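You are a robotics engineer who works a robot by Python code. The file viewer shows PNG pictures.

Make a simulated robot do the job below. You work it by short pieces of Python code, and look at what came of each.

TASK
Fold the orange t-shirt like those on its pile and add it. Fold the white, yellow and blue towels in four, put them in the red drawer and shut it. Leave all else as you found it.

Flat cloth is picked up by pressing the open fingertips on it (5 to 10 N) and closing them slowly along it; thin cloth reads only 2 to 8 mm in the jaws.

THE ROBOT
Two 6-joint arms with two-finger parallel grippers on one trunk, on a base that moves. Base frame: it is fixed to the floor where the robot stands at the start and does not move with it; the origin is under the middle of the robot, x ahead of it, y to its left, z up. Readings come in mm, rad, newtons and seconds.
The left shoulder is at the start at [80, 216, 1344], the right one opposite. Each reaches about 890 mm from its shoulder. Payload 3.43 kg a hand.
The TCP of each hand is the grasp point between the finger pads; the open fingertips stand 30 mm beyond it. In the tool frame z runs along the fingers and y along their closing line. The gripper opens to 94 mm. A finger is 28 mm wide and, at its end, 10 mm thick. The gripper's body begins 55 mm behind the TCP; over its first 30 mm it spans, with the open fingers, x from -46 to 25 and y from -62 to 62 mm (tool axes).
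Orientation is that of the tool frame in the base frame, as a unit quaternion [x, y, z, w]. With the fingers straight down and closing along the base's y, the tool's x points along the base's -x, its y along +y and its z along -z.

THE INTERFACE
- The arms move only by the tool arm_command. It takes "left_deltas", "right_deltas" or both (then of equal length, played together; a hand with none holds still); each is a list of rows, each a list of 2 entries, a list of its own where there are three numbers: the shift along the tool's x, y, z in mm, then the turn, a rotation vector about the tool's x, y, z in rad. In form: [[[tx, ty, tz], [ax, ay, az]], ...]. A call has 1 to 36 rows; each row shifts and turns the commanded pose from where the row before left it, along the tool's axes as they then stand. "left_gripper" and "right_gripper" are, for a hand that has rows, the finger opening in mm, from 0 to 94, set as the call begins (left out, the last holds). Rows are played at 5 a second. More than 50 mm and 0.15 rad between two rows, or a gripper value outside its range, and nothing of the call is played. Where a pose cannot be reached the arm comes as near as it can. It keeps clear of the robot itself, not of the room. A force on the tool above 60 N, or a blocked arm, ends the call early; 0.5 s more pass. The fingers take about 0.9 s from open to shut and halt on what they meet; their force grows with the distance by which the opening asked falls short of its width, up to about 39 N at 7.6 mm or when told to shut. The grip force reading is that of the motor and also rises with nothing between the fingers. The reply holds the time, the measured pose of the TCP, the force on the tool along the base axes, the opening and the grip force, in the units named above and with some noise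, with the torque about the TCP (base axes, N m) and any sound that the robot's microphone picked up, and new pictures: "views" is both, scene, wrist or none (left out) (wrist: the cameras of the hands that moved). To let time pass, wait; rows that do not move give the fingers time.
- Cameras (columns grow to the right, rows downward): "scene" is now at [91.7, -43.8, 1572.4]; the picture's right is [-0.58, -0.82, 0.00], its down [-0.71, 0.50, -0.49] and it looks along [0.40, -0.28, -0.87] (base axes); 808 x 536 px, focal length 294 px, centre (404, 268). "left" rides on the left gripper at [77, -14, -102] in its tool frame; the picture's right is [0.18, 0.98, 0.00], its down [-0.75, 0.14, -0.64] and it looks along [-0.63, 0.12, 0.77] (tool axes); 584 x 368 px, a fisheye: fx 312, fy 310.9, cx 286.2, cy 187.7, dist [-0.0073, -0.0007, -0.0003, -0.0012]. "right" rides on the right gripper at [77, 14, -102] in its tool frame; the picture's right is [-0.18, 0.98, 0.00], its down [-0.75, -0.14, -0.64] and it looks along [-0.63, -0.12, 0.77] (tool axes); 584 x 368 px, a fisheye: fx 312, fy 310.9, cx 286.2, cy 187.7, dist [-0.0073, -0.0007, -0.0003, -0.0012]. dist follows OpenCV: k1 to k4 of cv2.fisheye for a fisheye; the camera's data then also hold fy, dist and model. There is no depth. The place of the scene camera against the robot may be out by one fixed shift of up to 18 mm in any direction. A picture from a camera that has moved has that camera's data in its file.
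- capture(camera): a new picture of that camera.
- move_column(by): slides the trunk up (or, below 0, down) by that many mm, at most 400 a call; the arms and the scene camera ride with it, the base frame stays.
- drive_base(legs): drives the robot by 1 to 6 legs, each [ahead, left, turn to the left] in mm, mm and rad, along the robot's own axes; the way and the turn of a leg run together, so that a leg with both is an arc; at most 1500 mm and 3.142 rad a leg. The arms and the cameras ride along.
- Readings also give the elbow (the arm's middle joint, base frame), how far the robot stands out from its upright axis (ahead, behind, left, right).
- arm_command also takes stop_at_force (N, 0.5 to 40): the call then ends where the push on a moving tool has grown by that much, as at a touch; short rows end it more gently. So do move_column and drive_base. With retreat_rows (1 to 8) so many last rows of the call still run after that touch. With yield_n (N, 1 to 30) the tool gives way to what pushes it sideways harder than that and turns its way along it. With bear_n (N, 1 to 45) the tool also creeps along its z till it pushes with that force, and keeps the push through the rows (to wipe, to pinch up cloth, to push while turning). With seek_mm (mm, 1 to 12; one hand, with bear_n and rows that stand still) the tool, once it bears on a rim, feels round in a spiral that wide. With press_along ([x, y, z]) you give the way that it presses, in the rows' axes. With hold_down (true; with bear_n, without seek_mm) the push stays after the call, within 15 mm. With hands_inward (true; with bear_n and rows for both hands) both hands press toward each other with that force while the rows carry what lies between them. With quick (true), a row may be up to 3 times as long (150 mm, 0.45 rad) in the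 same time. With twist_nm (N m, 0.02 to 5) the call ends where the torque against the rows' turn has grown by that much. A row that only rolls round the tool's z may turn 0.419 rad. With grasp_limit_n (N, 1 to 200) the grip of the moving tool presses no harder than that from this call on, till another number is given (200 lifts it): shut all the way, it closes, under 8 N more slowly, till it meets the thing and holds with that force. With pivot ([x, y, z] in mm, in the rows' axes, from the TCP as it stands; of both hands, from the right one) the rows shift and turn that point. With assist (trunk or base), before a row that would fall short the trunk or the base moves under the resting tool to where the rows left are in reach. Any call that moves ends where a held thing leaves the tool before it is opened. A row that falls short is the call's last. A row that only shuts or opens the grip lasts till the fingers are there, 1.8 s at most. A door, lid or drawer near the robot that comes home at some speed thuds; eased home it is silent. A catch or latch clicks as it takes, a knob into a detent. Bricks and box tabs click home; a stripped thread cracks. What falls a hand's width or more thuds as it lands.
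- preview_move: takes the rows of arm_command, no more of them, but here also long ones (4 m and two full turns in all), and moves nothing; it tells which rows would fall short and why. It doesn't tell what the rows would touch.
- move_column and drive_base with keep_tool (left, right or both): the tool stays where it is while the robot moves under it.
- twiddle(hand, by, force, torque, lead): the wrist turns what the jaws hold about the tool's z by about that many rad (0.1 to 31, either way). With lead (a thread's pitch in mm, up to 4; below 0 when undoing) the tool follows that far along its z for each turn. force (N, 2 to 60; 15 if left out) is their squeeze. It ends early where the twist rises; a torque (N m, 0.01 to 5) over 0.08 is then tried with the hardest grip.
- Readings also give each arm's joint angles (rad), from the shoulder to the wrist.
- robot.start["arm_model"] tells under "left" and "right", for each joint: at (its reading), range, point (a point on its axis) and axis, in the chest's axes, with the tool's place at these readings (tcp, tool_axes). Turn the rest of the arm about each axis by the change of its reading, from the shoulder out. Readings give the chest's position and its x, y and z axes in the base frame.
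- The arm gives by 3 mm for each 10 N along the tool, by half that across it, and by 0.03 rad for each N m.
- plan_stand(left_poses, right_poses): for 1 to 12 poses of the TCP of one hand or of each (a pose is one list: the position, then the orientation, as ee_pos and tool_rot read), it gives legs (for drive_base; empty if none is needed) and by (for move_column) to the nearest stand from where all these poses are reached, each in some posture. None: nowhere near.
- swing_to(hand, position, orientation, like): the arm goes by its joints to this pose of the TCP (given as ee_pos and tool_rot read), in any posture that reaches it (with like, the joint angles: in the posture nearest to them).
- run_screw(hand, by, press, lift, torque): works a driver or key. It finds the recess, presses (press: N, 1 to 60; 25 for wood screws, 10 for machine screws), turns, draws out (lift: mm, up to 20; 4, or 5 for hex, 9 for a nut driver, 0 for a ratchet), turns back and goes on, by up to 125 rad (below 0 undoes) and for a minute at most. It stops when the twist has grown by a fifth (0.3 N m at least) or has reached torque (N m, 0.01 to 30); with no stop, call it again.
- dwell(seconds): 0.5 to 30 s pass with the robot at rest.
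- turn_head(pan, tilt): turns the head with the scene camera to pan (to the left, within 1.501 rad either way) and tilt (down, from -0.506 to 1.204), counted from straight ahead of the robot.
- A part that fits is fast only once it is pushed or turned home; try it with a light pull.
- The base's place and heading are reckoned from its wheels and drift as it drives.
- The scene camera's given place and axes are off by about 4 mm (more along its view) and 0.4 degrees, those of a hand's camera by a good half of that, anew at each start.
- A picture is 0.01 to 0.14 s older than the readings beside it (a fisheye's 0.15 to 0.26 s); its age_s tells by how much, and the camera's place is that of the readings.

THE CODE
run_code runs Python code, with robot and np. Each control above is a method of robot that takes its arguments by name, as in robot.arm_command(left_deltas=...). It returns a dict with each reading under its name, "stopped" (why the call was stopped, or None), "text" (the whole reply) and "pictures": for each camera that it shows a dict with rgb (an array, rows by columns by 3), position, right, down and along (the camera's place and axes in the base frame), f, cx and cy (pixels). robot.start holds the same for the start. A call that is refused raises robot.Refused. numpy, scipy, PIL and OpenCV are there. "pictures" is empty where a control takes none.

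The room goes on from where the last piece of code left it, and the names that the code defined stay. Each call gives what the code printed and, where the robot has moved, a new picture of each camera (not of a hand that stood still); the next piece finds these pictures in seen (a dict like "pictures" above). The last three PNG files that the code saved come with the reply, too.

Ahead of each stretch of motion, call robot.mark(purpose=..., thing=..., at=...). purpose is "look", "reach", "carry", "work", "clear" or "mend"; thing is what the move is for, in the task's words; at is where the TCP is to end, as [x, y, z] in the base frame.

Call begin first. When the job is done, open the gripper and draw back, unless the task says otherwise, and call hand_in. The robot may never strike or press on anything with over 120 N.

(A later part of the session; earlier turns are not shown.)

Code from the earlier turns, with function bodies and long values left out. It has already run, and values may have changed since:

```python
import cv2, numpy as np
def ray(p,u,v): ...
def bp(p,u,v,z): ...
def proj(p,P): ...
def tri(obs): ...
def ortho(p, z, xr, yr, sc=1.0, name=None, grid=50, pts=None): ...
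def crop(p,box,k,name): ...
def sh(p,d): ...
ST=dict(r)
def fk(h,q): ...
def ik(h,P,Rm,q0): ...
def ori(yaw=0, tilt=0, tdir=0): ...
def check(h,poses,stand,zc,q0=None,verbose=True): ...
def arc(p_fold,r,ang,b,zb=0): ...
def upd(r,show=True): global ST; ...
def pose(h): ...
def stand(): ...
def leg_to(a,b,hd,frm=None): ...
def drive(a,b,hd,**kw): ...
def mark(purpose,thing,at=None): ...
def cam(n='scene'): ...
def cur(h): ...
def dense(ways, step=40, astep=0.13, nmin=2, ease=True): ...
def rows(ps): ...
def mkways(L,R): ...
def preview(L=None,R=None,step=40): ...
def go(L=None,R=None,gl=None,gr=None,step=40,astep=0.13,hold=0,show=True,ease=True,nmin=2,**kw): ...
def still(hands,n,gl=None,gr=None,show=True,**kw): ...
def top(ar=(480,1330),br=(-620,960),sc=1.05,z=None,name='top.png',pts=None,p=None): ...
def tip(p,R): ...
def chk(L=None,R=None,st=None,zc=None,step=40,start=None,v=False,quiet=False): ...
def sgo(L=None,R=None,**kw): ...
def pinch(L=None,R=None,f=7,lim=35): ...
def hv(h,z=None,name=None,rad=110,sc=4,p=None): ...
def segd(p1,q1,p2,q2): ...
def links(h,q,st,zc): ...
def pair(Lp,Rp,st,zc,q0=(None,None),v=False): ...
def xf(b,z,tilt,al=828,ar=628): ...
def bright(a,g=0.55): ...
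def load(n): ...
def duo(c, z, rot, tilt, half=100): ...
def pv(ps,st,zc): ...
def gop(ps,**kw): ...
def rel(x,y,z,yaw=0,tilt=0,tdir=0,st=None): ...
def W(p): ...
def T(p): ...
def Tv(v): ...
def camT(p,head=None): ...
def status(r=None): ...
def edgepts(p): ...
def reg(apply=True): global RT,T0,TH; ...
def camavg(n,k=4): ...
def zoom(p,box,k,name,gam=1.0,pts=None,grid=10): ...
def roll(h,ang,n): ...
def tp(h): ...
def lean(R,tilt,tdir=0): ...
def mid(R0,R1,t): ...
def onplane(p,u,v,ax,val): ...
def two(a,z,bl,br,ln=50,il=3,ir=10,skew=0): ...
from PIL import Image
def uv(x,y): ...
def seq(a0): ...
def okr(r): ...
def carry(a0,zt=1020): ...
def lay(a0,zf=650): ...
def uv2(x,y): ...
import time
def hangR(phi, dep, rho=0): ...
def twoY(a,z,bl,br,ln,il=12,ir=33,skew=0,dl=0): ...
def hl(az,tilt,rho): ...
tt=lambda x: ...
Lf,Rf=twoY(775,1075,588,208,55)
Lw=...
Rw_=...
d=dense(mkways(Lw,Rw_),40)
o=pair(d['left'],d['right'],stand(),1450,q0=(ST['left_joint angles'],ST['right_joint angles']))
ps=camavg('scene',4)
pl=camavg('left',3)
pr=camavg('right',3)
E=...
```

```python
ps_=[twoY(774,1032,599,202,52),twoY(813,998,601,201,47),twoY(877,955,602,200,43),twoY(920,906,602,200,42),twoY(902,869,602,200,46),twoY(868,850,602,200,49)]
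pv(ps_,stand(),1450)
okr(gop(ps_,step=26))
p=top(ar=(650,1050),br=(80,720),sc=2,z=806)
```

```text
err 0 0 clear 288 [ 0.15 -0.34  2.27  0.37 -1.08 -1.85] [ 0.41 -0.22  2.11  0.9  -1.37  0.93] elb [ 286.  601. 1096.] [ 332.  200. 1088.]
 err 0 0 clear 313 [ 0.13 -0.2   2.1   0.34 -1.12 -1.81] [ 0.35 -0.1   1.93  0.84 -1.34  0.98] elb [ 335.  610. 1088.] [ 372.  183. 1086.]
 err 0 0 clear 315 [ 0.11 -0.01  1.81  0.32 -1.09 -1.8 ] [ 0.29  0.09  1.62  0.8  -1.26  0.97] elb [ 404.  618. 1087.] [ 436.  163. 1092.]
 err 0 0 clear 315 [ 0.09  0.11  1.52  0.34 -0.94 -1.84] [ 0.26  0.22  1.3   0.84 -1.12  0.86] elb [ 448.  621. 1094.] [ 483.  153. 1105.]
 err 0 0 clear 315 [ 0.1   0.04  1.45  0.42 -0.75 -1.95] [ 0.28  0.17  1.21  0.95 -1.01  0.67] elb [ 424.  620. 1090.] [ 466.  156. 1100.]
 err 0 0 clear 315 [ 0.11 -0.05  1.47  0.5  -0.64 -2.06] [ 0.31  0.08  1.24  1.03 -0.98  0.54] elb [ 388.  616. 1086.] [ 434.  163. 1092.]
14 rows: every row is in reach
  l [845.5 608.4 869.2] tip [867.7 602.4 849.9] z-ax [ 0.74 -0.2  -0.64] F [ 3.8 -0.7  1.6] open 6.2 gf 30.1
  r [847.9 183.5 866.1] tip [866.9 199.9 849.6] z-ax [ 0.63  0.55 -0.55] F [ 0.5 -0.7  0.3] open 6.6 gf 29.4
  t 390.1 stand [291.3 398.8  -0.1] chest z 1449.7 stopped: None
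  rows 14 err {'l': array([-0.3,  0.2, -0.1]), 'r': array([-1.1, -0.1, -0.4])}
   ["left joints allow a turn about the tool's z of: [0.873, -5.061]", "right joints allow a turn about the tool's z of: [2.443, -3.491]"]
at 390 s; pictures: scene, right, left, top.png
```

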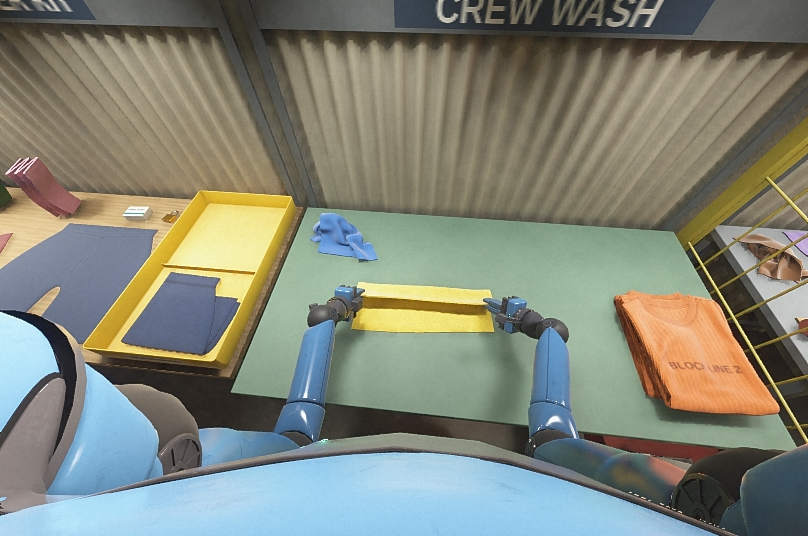

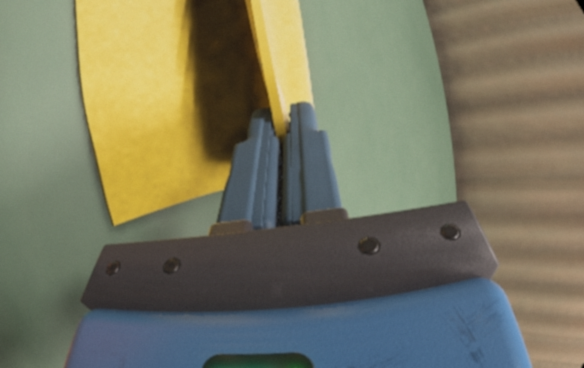

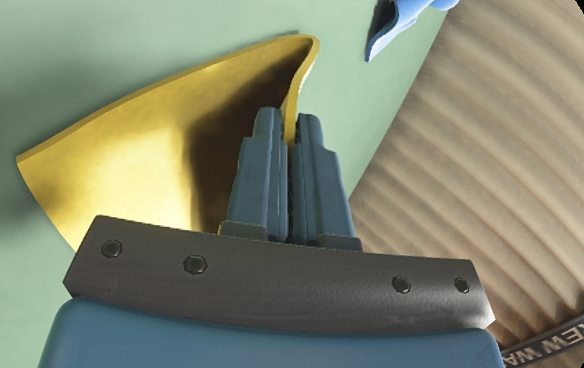

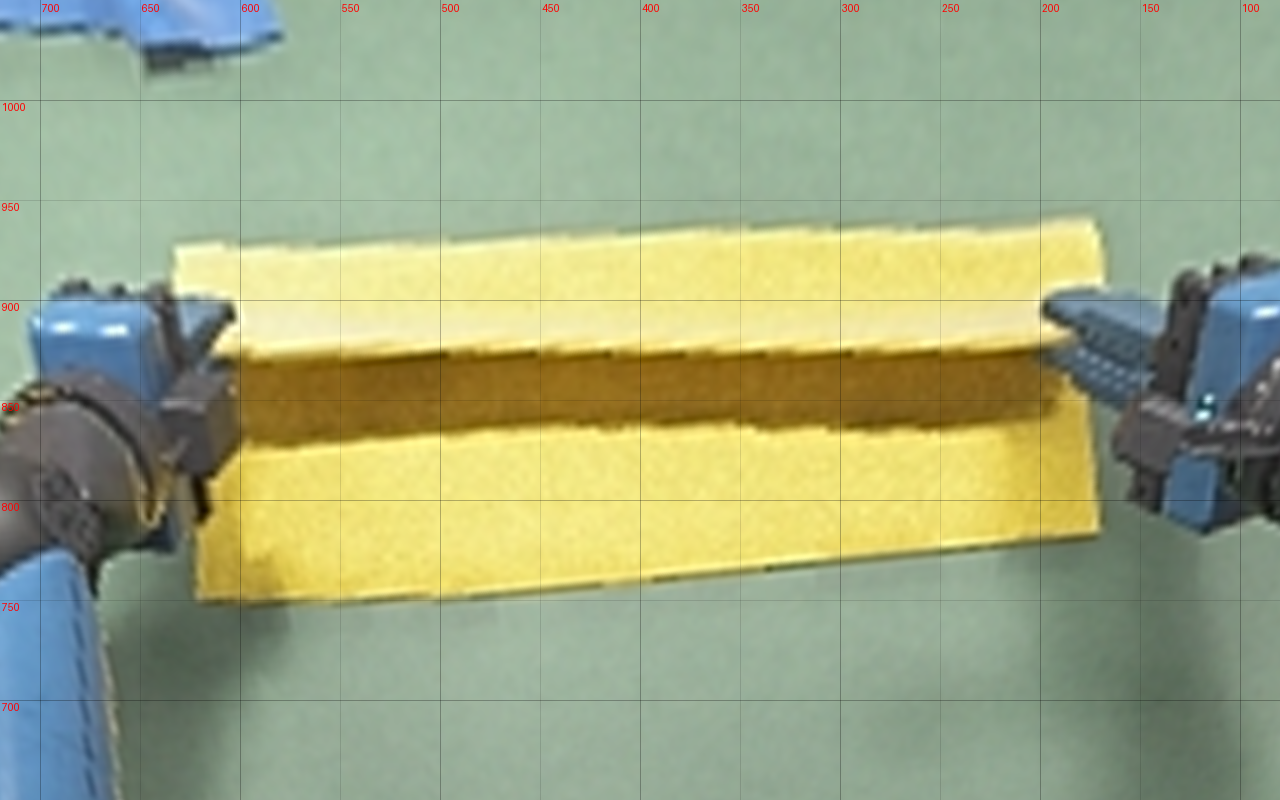

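```python
pl=camavg('left',3); pr=camavg('right',3)
print('R corner',bp(pr,114,224,807),'from L',bp(pl,17,158,807))
print('edge R',[bp(pr,*q,807).round() for q in [(97,180),(84,110),(77,20)]])
print('edge L',[bp(pl,*q,807).round() for q in [(35,200),(55,228),(76,249)]])
print('side R',[bp(pr,*q,807).round() for q in [(160,209),(220,190)]])
```

```text
R corner [787.3 174.1 807. ] from L [756.  626.2 807. ]
edge R [array([783., 196., 807.]), array([781., 231., 807.]), array([778., 280., 807.])]
edge L [array([753., 601., 807.]), array([753., 578., 807.]), array([755., 553., 807.])]
side R [array([813., 176., 807.]), array([851., 178., 807.])]
at 391 s; pictures: none, as the robot has not moved
```

```python
ps_=[twoY(838,840,606,202,49,skew=-8,dl=3),twoY(803,828,608,204,49,skew=-13,dl=6)]
okr(gop(ps_,step=22))
mark('clear','yellow towel',(720,400,900))
still(['left','right'],1,gl=18,gr=18,show=False)
Lq,Rq=ps_[-1]
out=[(tip((750,618,832),Lq[1]),tip((783,178,832),Rq[1])),(tip((730,630,880),Lq[1]),tip((760,165,885),Rq[1]))]
okr(gop(out,step=30))
p=top(ar=(650,1050),br=(80,720),sc=2,z=812)
```

```text
5 rows: every row is in reach
  l [765.9 614.3 844.7] tip [789.9 607.9 827.8] z-ax [ 0.8  -0.21 -0.56] F [ 0.4 -4.7 -1. ] open 6.2 gf 29.7
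  r [797.3 187.1 844.8] tip [816.4 203.4 828.3] z-ax [ 0.63  0.55 -0.55] F [ 0.1 -0.7  0. ] open 6.6 gf 29.9
  t 392.1 stand [291.3 398.8  -0.1] chest z 1449.7 stopped: None
  rows 5 err {'l': array([-0.1,  0. , -0.1]), 'r': array([ 0.3, -0.6,  0.3])}
   ["left joints allow a turn about the tool's z of: [0.524, -5.411]", "right joints allow a turn about the tool's z of: [2.443, -3.491]"]
5 rows: left hand would fall short: row 5 (row 5: the arm would meet the robot's body; short by 5.0 mm and 0.0 rad; the last pose is in reach with the trunk moved by 50.0 mm; with assist the robot looks for a place from which the rows are in reach)
l maxerr 0 bad [] / 4 qmin [ 0.19 -0.45  1.53  0.84 -0.7  -2.59] qmax [ 0.36 -0.26  1.83  0.92 -0.5  -2.47] elbow zmin 1090
r maxerr 0 bad [] / 4 qmin [ 0.35 -0.18  1.31  0.99 -1.25  0.41] qmax [ 0.54 -0.04  1.64  1.07 -0.98  0.52] elbow zmin 1086
Traceback (most recent call last):
  File "code142", line 7, in <module>
    okr(gop(out,step=30))
        ~~~^^^^^^^^^^^^^
  File "code46", line 2, in gop
    def gop(ps,**kw): return sgo([p_[0] for p_ in ps],[p_[1] for p_ in ps],**kw)
                             ~~~^^^^^^^^^^^^^^^^^^^^^^^^^^^^^^^^^^^^^^^^^^^^^^^^
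  File "code17", line 16, in sgo
    chk(L,R); raise RuntimeError('out of reach')
              ^^^^^^^^^^^^^^^^^^^^^^^^^^^^^^^^^^
RuntimeError: out of reach
at 393 s; pictures: scene, right, left
```

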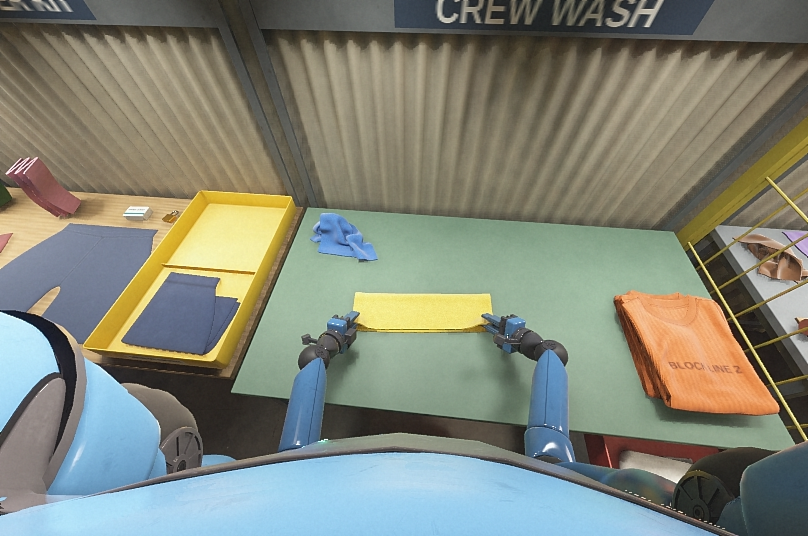

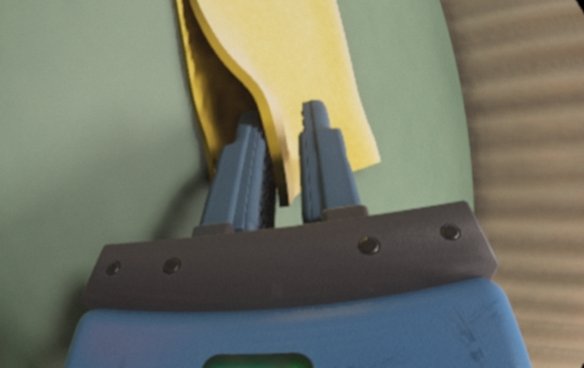

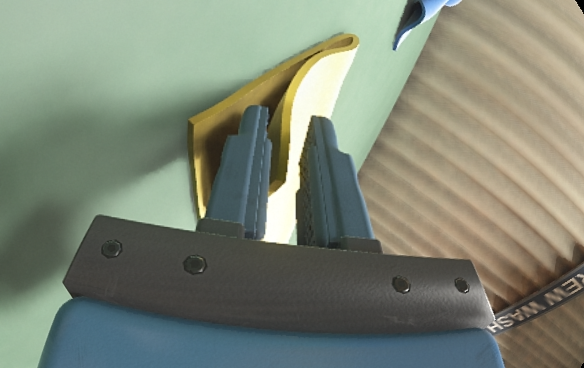

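```python
out=[(tip((753,619,832),Lq[1]),tip((785,179,832),Rq[1])),
     (tip((750,645,872),lean(ori(-82,8,-90),42)),tip((770,160,878),lean(ori(-80,26,90),40))),
     (tip((800,700,920),ori(-60,30,0)),tip((780,150,915),lean(ori(-62,14,90),26)))]
okr(gop(out,step=32))
p=top(ar=(650,1050),br=(80,720),sc=2,z=812,p=camavg('scene',3))
```

```text
9 rows: every row is in reach
  l [785.8 700.  944.9] tip [800.8 700.  919. ] z-ax [ 0.5   0.   -0.86] F [ 2.9 -0.4 -1.7] open 18.4 gf 0.0
  r [767.2 143.2 941.5] tip [779.9 150.3 915.3] z-ax [ 0.42  0.24 -0.87] F [-2.1 -2.8 -0.9] open 17.6 gf 0.2
  t 395.8 stand [291.3 398.8  -0.1] chest z 1449.7 stopped: None
  rows 9 err {'l': array([ 0.8,  0. , -1.1]), 'r': array([-0. ,  0.4,  0.3])}
   ["left joints allow a turn about the tool's z of: [1.571, -4.189]", "right joints allow a turn about the tool's z of: [2.094, -3.665]"]
at 396 s; pictures: scene, right, left, top.png
```

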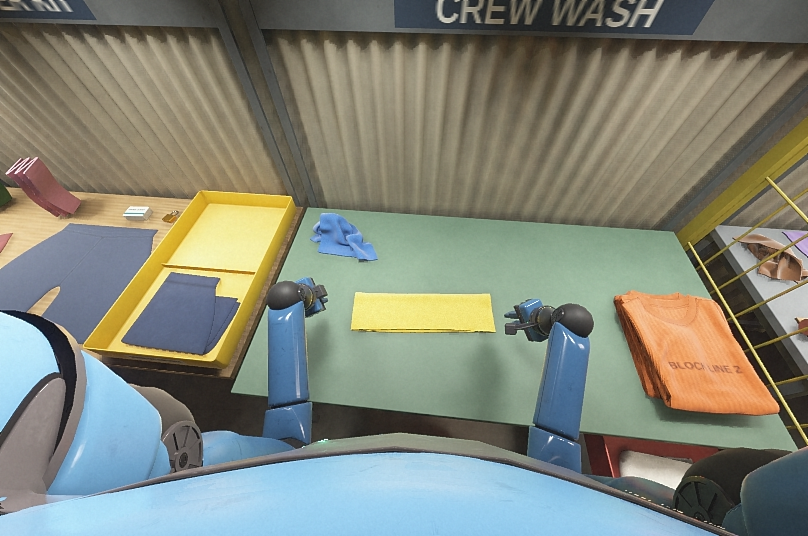

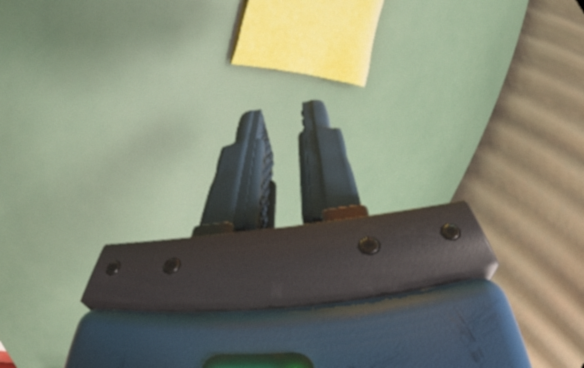

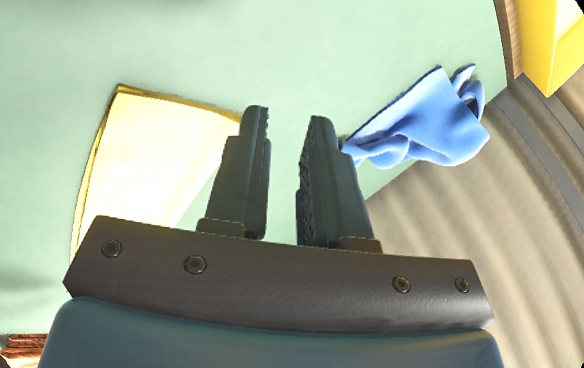

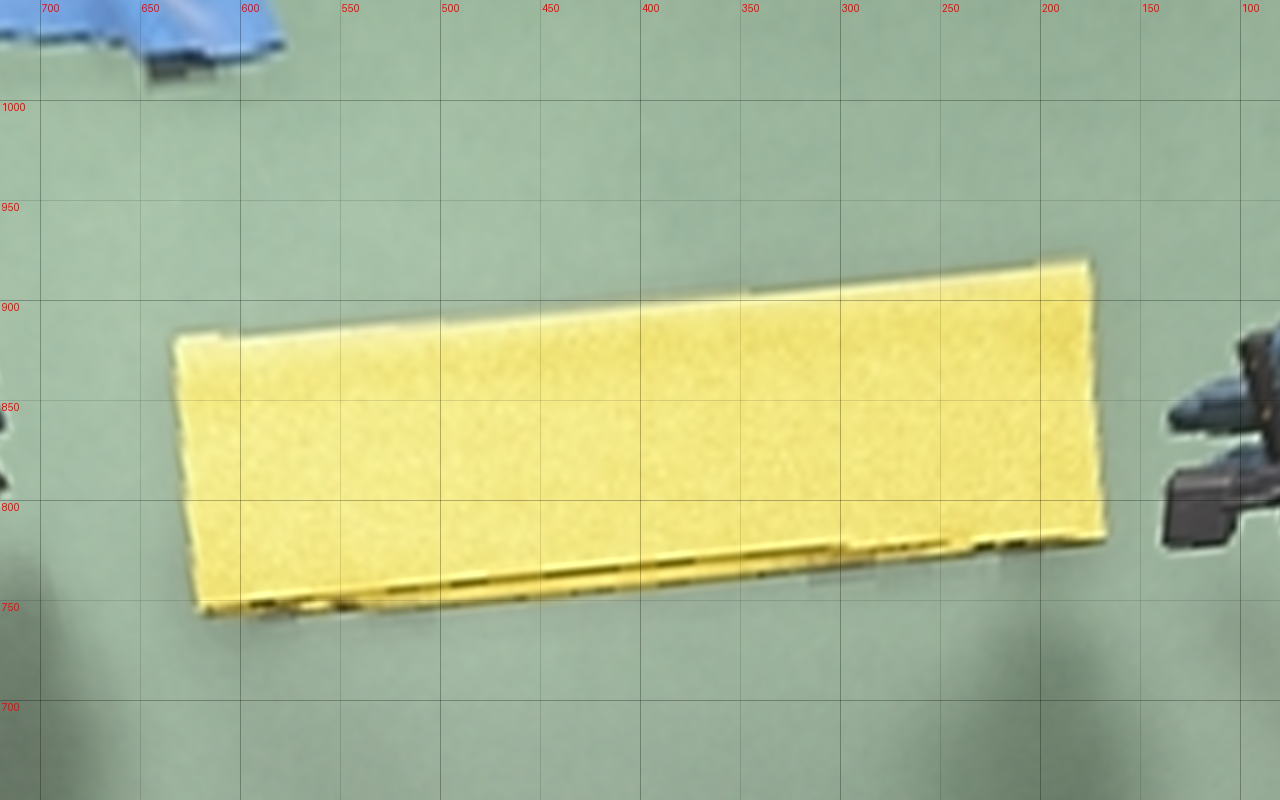

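```python
Rp=ori(4.6,0,0)
way=[tip((815,280,895),lean(ori(-32,5,90),12)),tip((838,385,862),ori(-2,2,10)),tip((841,403,838),Rp),tip((841,403,814),Rp)]
chk(R=way)
mark('reach','yellow towel',(841,403,838))
okr(sgo(R=way,gr=88,step=42))
still(['right'],3,bear_n=9,show=False)
mark('work','yellow towel',(841,403,837))
still(['right'],7,gr=0,bear_n=9,grasp_limit_n=30)
p=top(ar=(650,1050),br=(80,720),sc=2,z=812)
```

```text
r maxerr 0 bad [] / 11 qmin [-0.44 -0.09  0.79 -0.   -1.57  0.36] qmax [ 0.28  0.54  1.89  0.36 -1.34  0.78] elbow zmin 1086
12 rows: every row is in reach
  l [785.8 699.9 945.1] tip [800.9 700.  919.2] z-ax [ 0.5   0.   -0.86] F [ 3.  -0.1 -1.6] open 18.4 gf 0.1
  r [840.2 403.1 844.6] tip [840.2 402.9 814.6] z-ax [-0. -0. -1.] F [-0.9  0.1 -2.4] open 87.6 gf 0.0
  t 398.7 stand [291.3 398.8  -0.1] chest z 1449.7 stopped: None
  rows 12 err {'r': array([-0.8,  0.1,  0.6])}
   ["right joints allow a turn about the tool's z of: [2.618, -3.316]"]
  l [785.  700.3 945.5] tip [800.1 700.3 919.6] z-ax [ 0.5  -0.   -0.86] F [ 2.6 -0.5 -1.7] open 18.4 gf 0.0
  r [842.4 404.7 837.6] tip [842.5 404.8 807.6] z-ax [ 0.01  0.   -1.  ] F [0.3 1.1 8.8] open 11.6 gf 24.2
  t 404.0 stand [291.3 398.8  -0.1] chest z 1449.7 stopped: None
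   ["right joints allow a turn about the tool's z of: [2.618, -3.316]"]
at 404 s; pictures: scene, right, top.png
```

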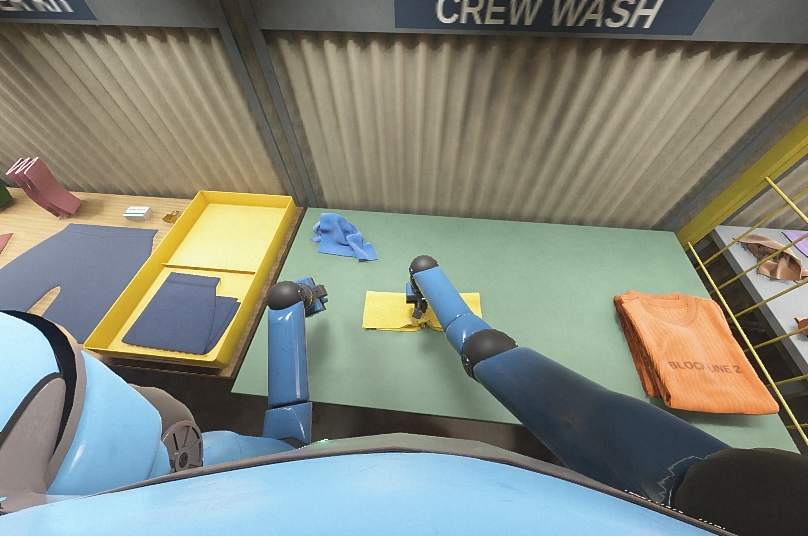

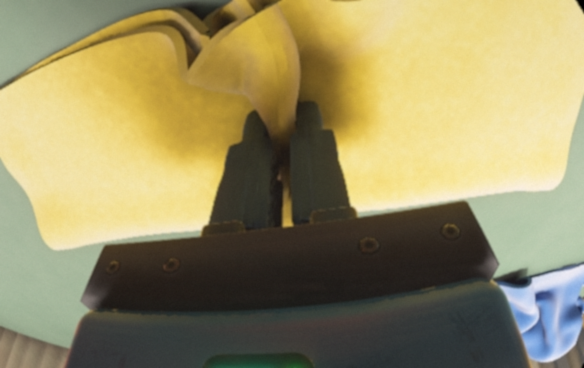

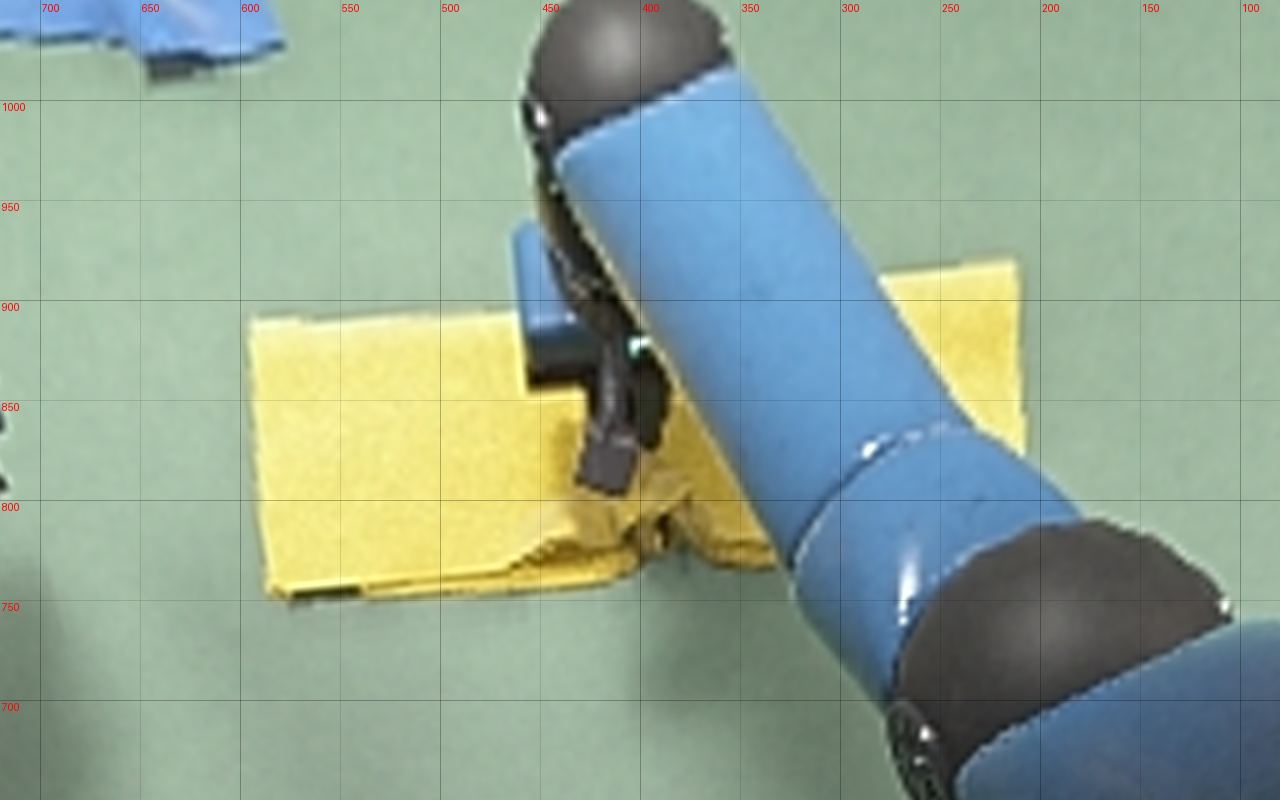

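```python
way=[tip((843,404,900),Rp),tip((846,404,965),ori(4.6,3,-20)),tip((852,400,1012),ori(4,11,-25))]
chk(R=way,step=30)
mark('carry','yellow towel',(298,-225,708))
okr(sgo(R=way,step=28))
pl=camavg('left',3); zoom(pl,(0,100,260,330),4,'lz.png',gam=1.3)
ps=camavg('scene',3); zoom(ps,(360,220,500,360),6,'z.png')
```

```text
r maxerr 0 bad [] / 8 qmin [-0.49  0.47  0.75 -0.16 -1.88  0.35] qmax [-0.44  0.56  1.54  0.   -1.3   0.37] elbow zmin 1143
9 rows: every row is in reach
  l [785.8 700.2 945.1] tip [800.9 700.2 919.2] z-ax [ 0.5   0.   -0.86] F [ 2.4  1.  -0.2] open 18.4 gf 0.0
  r [ 845.5  400.7 1035.8] tip [ 850.4  398.2 1006.3] z-ax [ 0.16 -0.08 -0.98] F [-2.6  0.7 -0.4] open 11.2 gf 22.1
  t 406.3 stand [291.3 398.8  -0.1] chest z 1449.7 stopped: None
  rows 9 err {'r': array([-1.3, -1.8, -5.6])}
   ["right joints allow a turn about the tool's z of: [2.618, -3.316]"]
at 407 s; pictures: scene, right, lz.png, z.png
```

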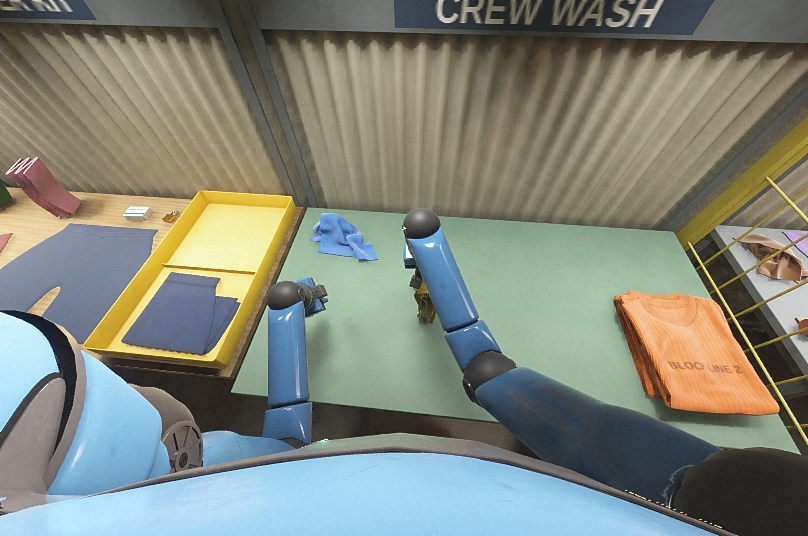

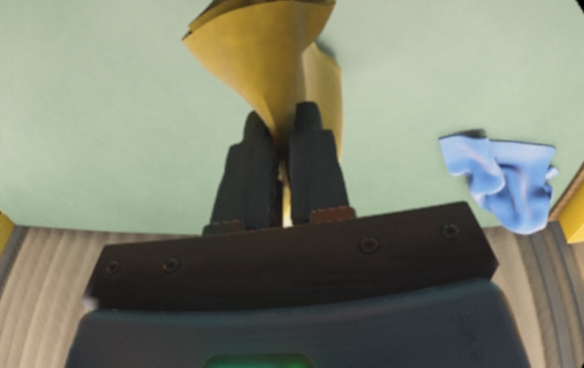

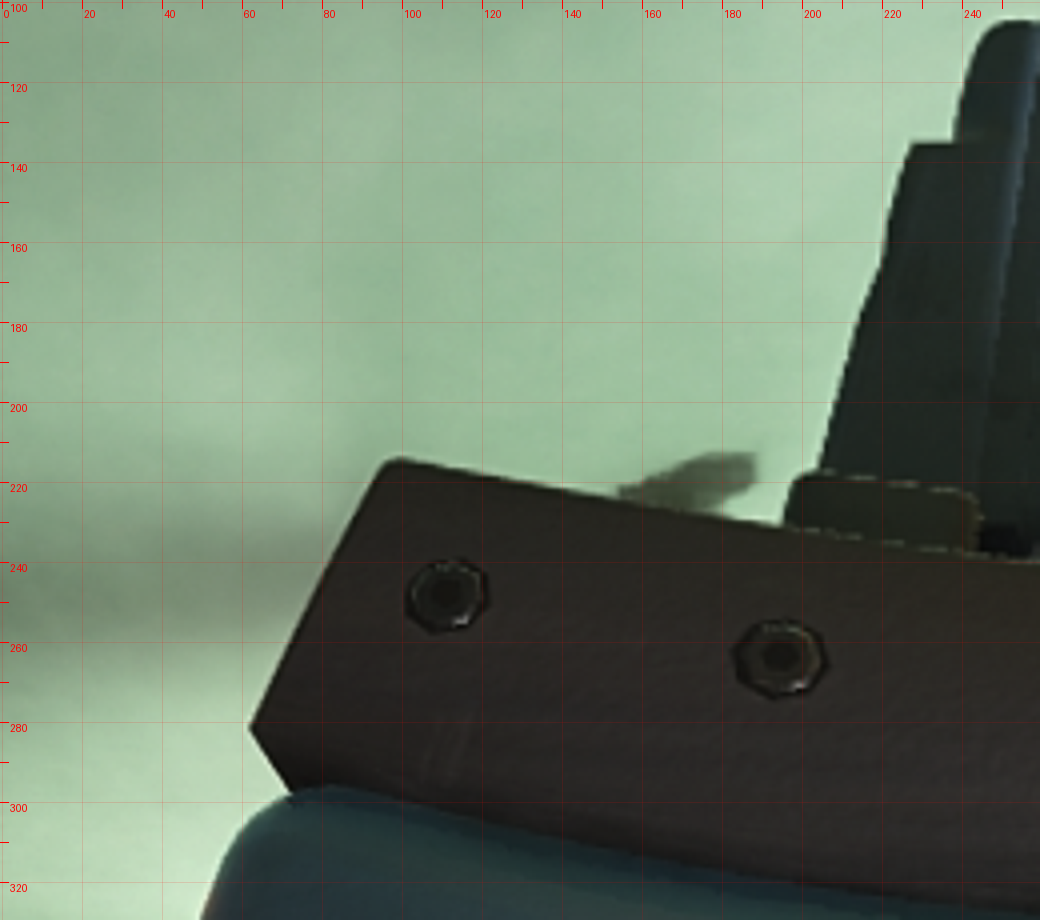

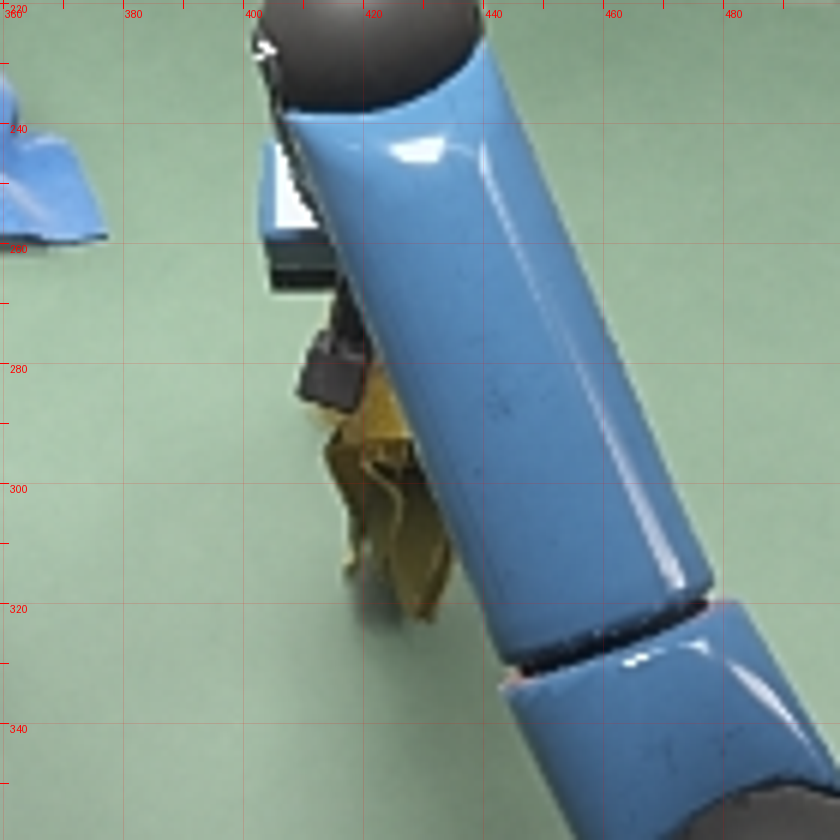

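```python
way=[tip((850,300,1020),ori(3,17,-45)),tip((835,120,1024),ori(1,21,-60)),tip((745,-90,1024),ori(0,23,-75)),tip((570,-250,1024),ori(0,26,-85)),tip((390,-360,1005),ori(0,28,-92)),tip((305,-425,945),ori(0,30,-94))]
chk(R=way,step=38)
for zc in (1395,):
    check('right',[tip((300,-462,872),ori(0,35,-94)),tip((299,-452,838),ori(0,36,-94)),tip((298,-390,815),ori(0,34,-95)),tip((298,-320,772),ori(0,30,-97)),tip((298,-265,724),ori(0,26,-100)),tip((298,-240,682),ori(0,21,-108)),tip((305,-235,800),ori(0,18,-108))],stand(),zc)
okr(sgo(R=way,step=38))
pr=camavg('right'); Image.fromarray(pr['rgb']).resize((1168,736),Image.LANCZOS).save('r.png')
ortho(pr,668,(200,650),(-560,-80),2,'o.png')
```

```text
r maxerr 0 bad [] / 30 qmin [-0.49  0.15  1.34 -0.34 -1.94 -1.69] qmax [ 1.69  0.46  1.98  0.02 -1.22  0.37] elbow zmin 1097
r [ 301.2 -444.8  896.6] err 0 [ 1.69  0.46  1.15  0.03 -1.   -1.7 ] elbow [ 347.  -11. 1088.]
r [ 300.2 -434.4  862.3] err 0 [ 1.69  0.43  1.08  0.04 -0.89 -1.71] elbow [ 348.   -1. 1082.]
r [ 299.5 -373.3  839.9] err 0 [ 1.71  0.26  1.28  0.03 -0.95 -1.72] elbow [ 353.   54. 1055.]
r [ 299.8 -305.1  798. ] err 0 [ 1.72  0.11  1.37  0.02 -0.96 -1.73] elbow [ 359.  106. 1039.]
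r [ 300.3 -252.   751. ] err 0 [ 1.73  0.03  1.35 -0.01 -0.92 -1.72] elbow [ 363.  137. 1034.]
r [ 301.3 -229.8  710. ] err 0 [ 1.7   0.05  1.2  -0.08 -0.9  -1.67] elbow [ 363.  128. 1035.]
r [ 307.9 -226.2  828.5] err 0 [ 1.69 -0.01  1.67 -0.06 -1.35 -1.69] elbow [ 367.  151. 1032.]
30 rows: every row is in reach
  l [785.8 700.2 945. ] tip [800.9 700.2 919.1] z-ax [ 0.5   0.   -0.86] F [2.  0.9 0.1] open 18.4 gf 0.0
  r [ 306.7 -409.7  971.7] tip [ 305.9 -424.6  945.6] z-ax [-0.03 -0.49 -0.87] F [ 0.1  2.1 -1.6] open 10.0 gf 39.5
  t 415.5 stand [291.3 398.8  -0.1] chest z 1449.7 stopped: None
  rows 30 err {'r': array([0.7, 0.3, 0.7])}
   ["right joints allow a turn about the tool's z of: [4.712, -1.222]"]
at 416 s; pictures: scene, right, r.png, o.png
```

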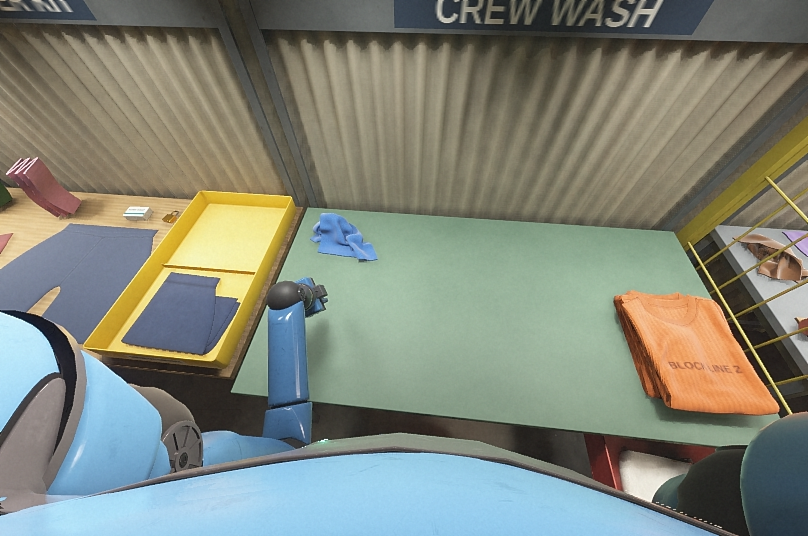

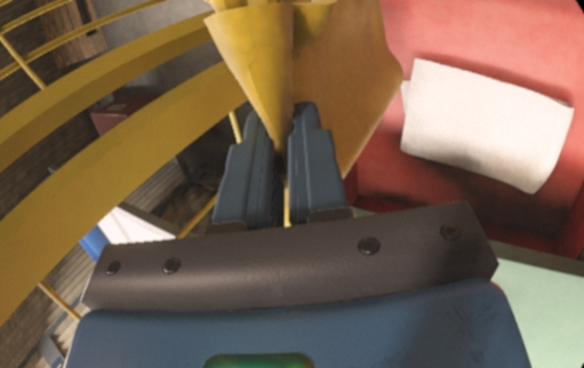

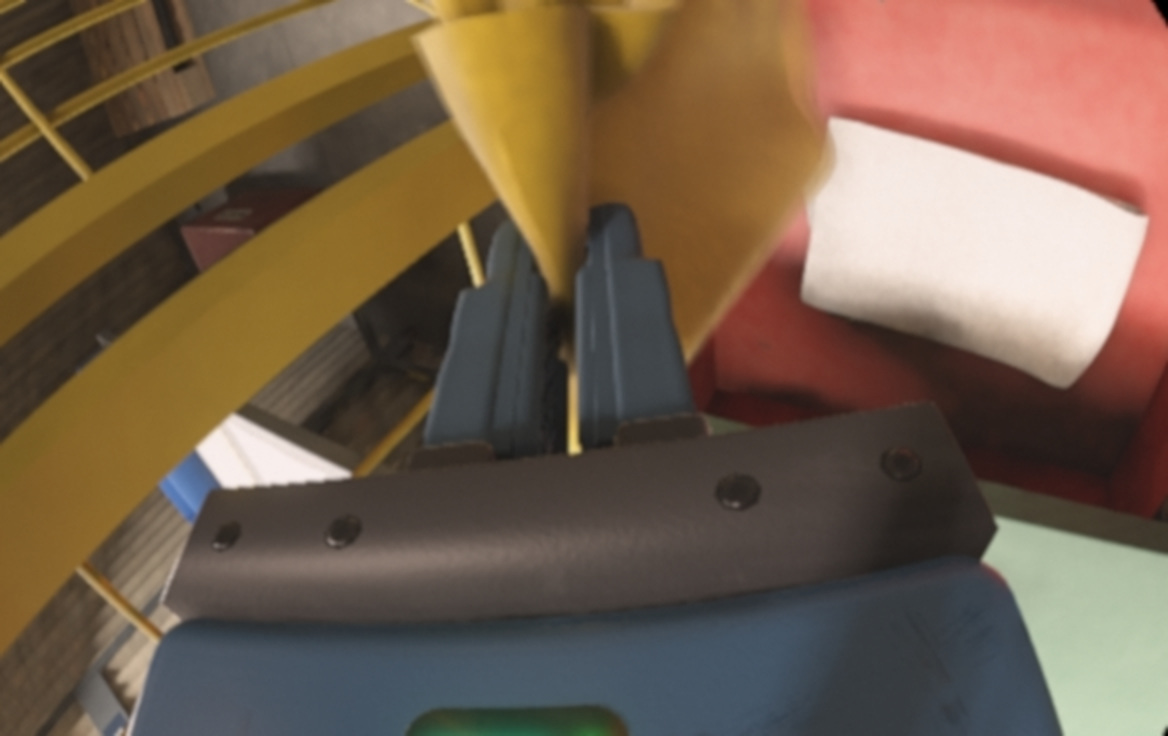

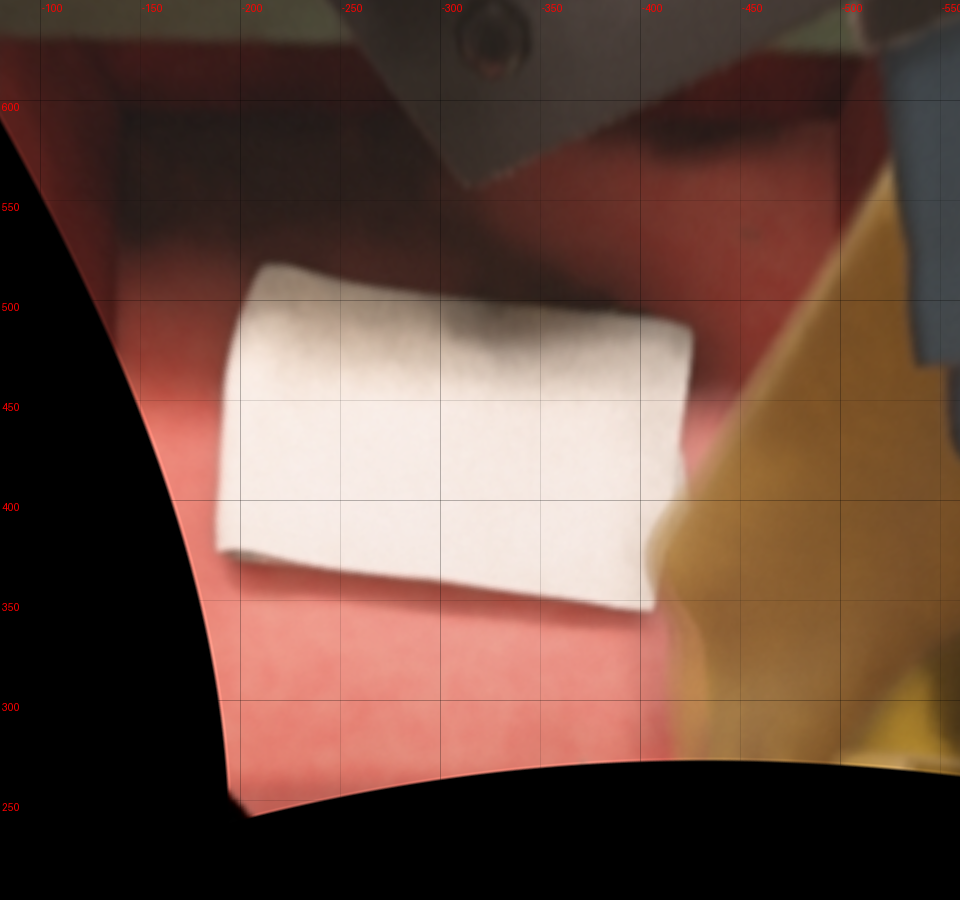

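```python
upd(robot.move_column(by=-60),False)
way=[tip((298,-462,868),ori(0,35,-92)),tip((297,-452,836),ori(0,36,-92)),tip((297,-395,815),ori(0,34,-93)),tip((299,-328,772),ori(0,30,-96)),tip((301,-275,726),ori(0,26,-100))]
chk(R=way,step=22)
okr(sgo(R=way,step=22))
pr=camavg('right'); Image.fromarray(pr['rgb']).resize((1168,736),Image.LANCZOS).save('r.png')
ortho(pr,668,(200,560),(-540,-80),2.2,'o.png')
```

```text
r maxerr 0 bad [] / 14 qmin [ 1.69  0.05  1.1  -0.02 -1.22 -1.74] qmax [ 1.72  0.47  1.37  0.07 -0.91 -1.69] elbow zmin 1030
14 rows: every row is in reach
  l [786.  699.7 885.6] tip [801.  699.7 859.7] z-ax [ 0.5   0.   -0.86] F [ 2.9 -1.  -0.2] open 18.4 gf 0.0
  r [ 303.5 -261.8  752.6] tip [ 301.4 -274.8  725.7] z-ax [-0.07 -0.43 -0.9 ] F [-0.4  1.4  1.7] open 10.0 gf 38.8
  t 423.8 stand [291.3 398.8  -0.1] chest z 1389.9 stopped: None
  rows 14 err {'r': array([ 0.2,  0.2, -0.4])}
   ["right joints allow a turn about the tool's z of: [4.712, -1.222]"]
at 424 s; pictures: scene, right, left, r.png, o.png
```

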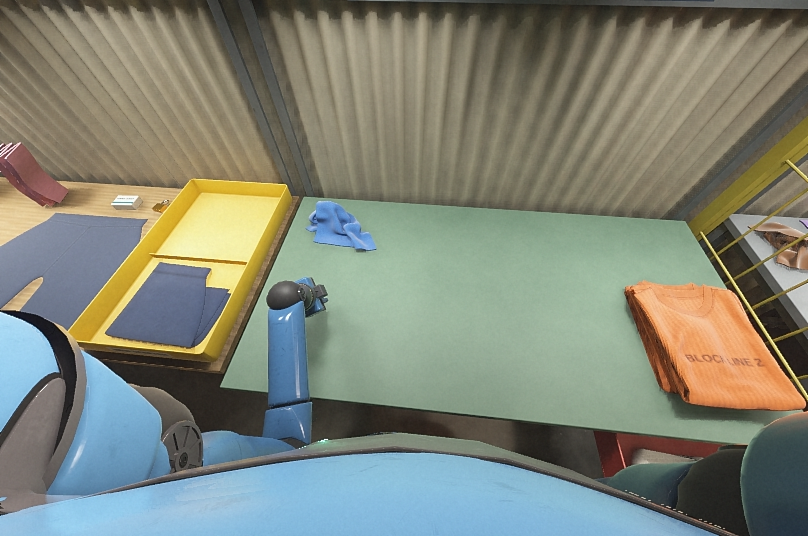

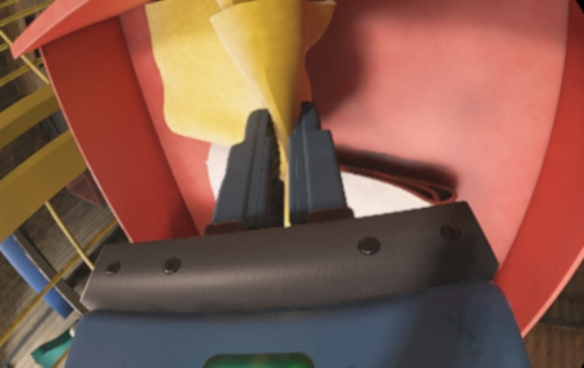

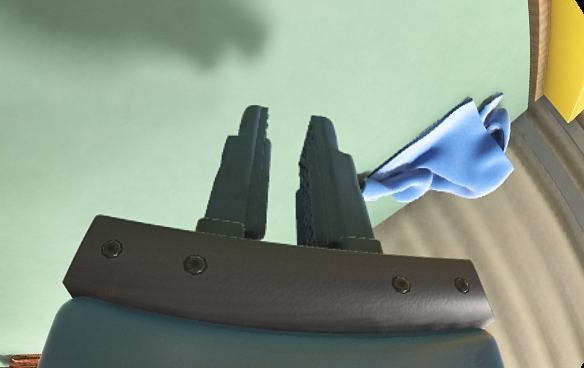

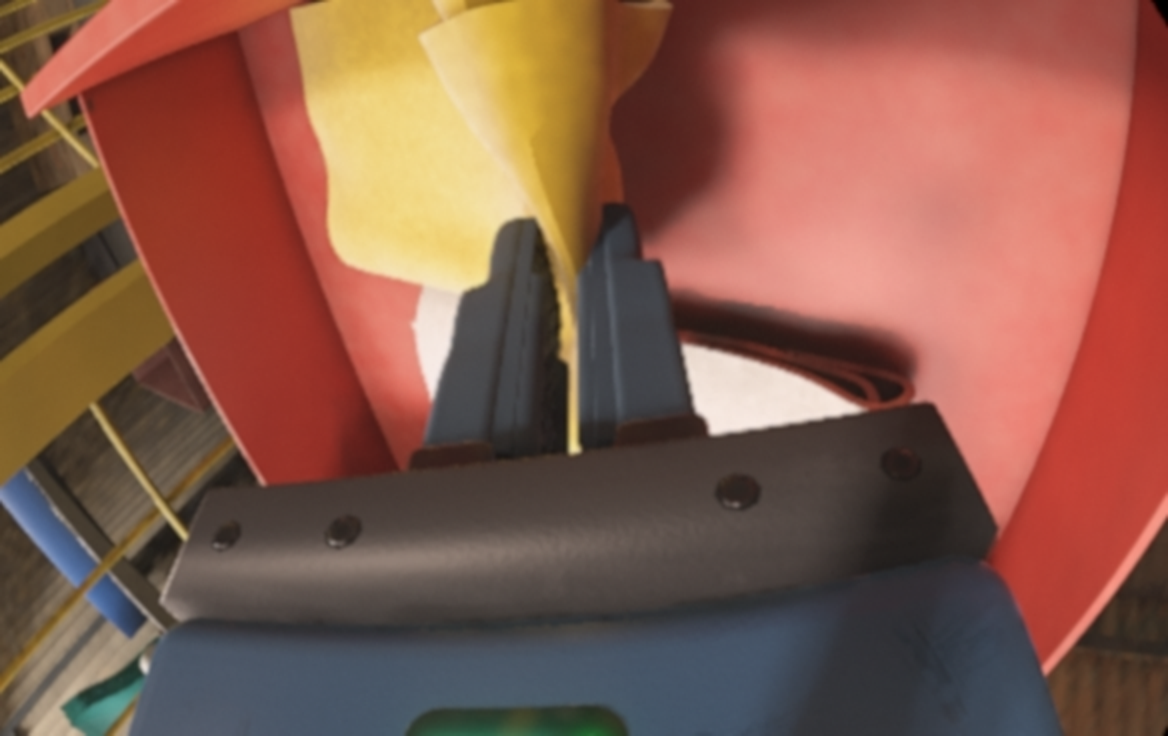

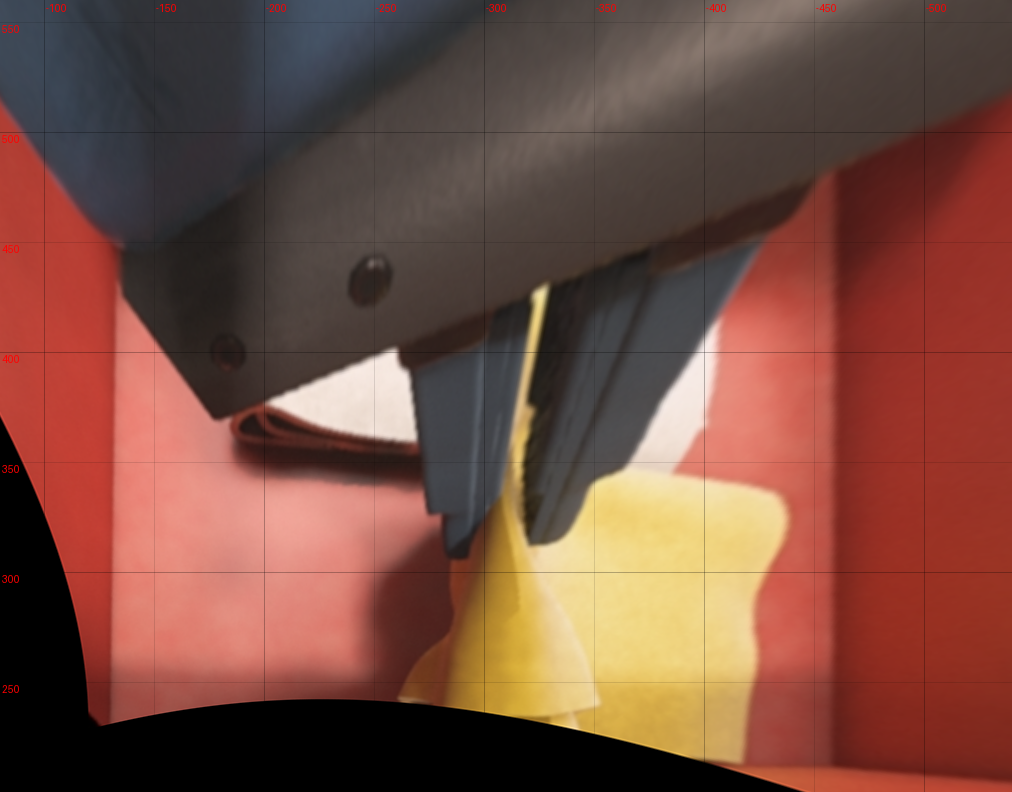

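```python
Rl=ori(0,19,-104)
okr(sgo(R=[tip((302,-250,702),ori(0,22,-102)),tip((303,-235,676),Rl)],step=18))
mark('clear','yellow towel',(320,-250,880))
still(['right'],1,gr=36,show=False)
okr(sgo(R=[tip((304,-224,708),Rl),tip((305,-232,770),ori(0,17,-100)),tip((300,-275,865),ori(0,14,-95))],step=30))
pr=camavg('right'); Image.fromarray(pr['rgb']).resize((1168,736),Image.LANCZOS).save('r.png')
ortho(pr,664,(200,600),(-540,-80),2.2,'o.png')
```

```text
5 rows: every row is in reach
  l [786.  699.7 885.5] tip [801.  699.7 859.6] z-ax [ 0.5   0.   -0.86] F [ 2.9 -1.  -0.1] open 18.4 gf 0.1
  r [ 305.7 -226.   705.1] tip [ 303.2 -235.5  676.8] z-ax [-0.08 -0.32 -0.94] F [-1.6  1.6 -1. ] open 10.0 gf 38.9
  t 425.2 stand [291.3 398.8  -0.1] chest z 1389.9 stopped: None
  rows 5 err {'r': array([ 0.3, -0.4,  0.7])}
   ["right joints allow a turn about the tool's z of: [4.538, -1.222]"]
8 rows: every row is in reach
  l [785.9 699.6 885.6] tip [801.  699.6 859.7] z-ax [ 0.5   0.   -0.86] F [ 3.  -1.4 -0.3] open 18.4 gf 0.1
  r [ 300.4 -269.1  893.8] tip [ 299.8 -276.2  864.7] z-ax [-0.02 -0.24 -0.97] F [ 0.8 -0.1 -0.1] open 35.8 gf 0.0
  t 427.9 stand [291.3 398.8  -0.1] chest z 1389.9 stopped: None
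  rows 8 err {'r': array([-0.3, -1.3, -0.3])}
   ["right joints allow a turn about the tool's z of: [4.712, -1.222]"]
at 428 s; pictures: scene, right, r.png, o.png
```

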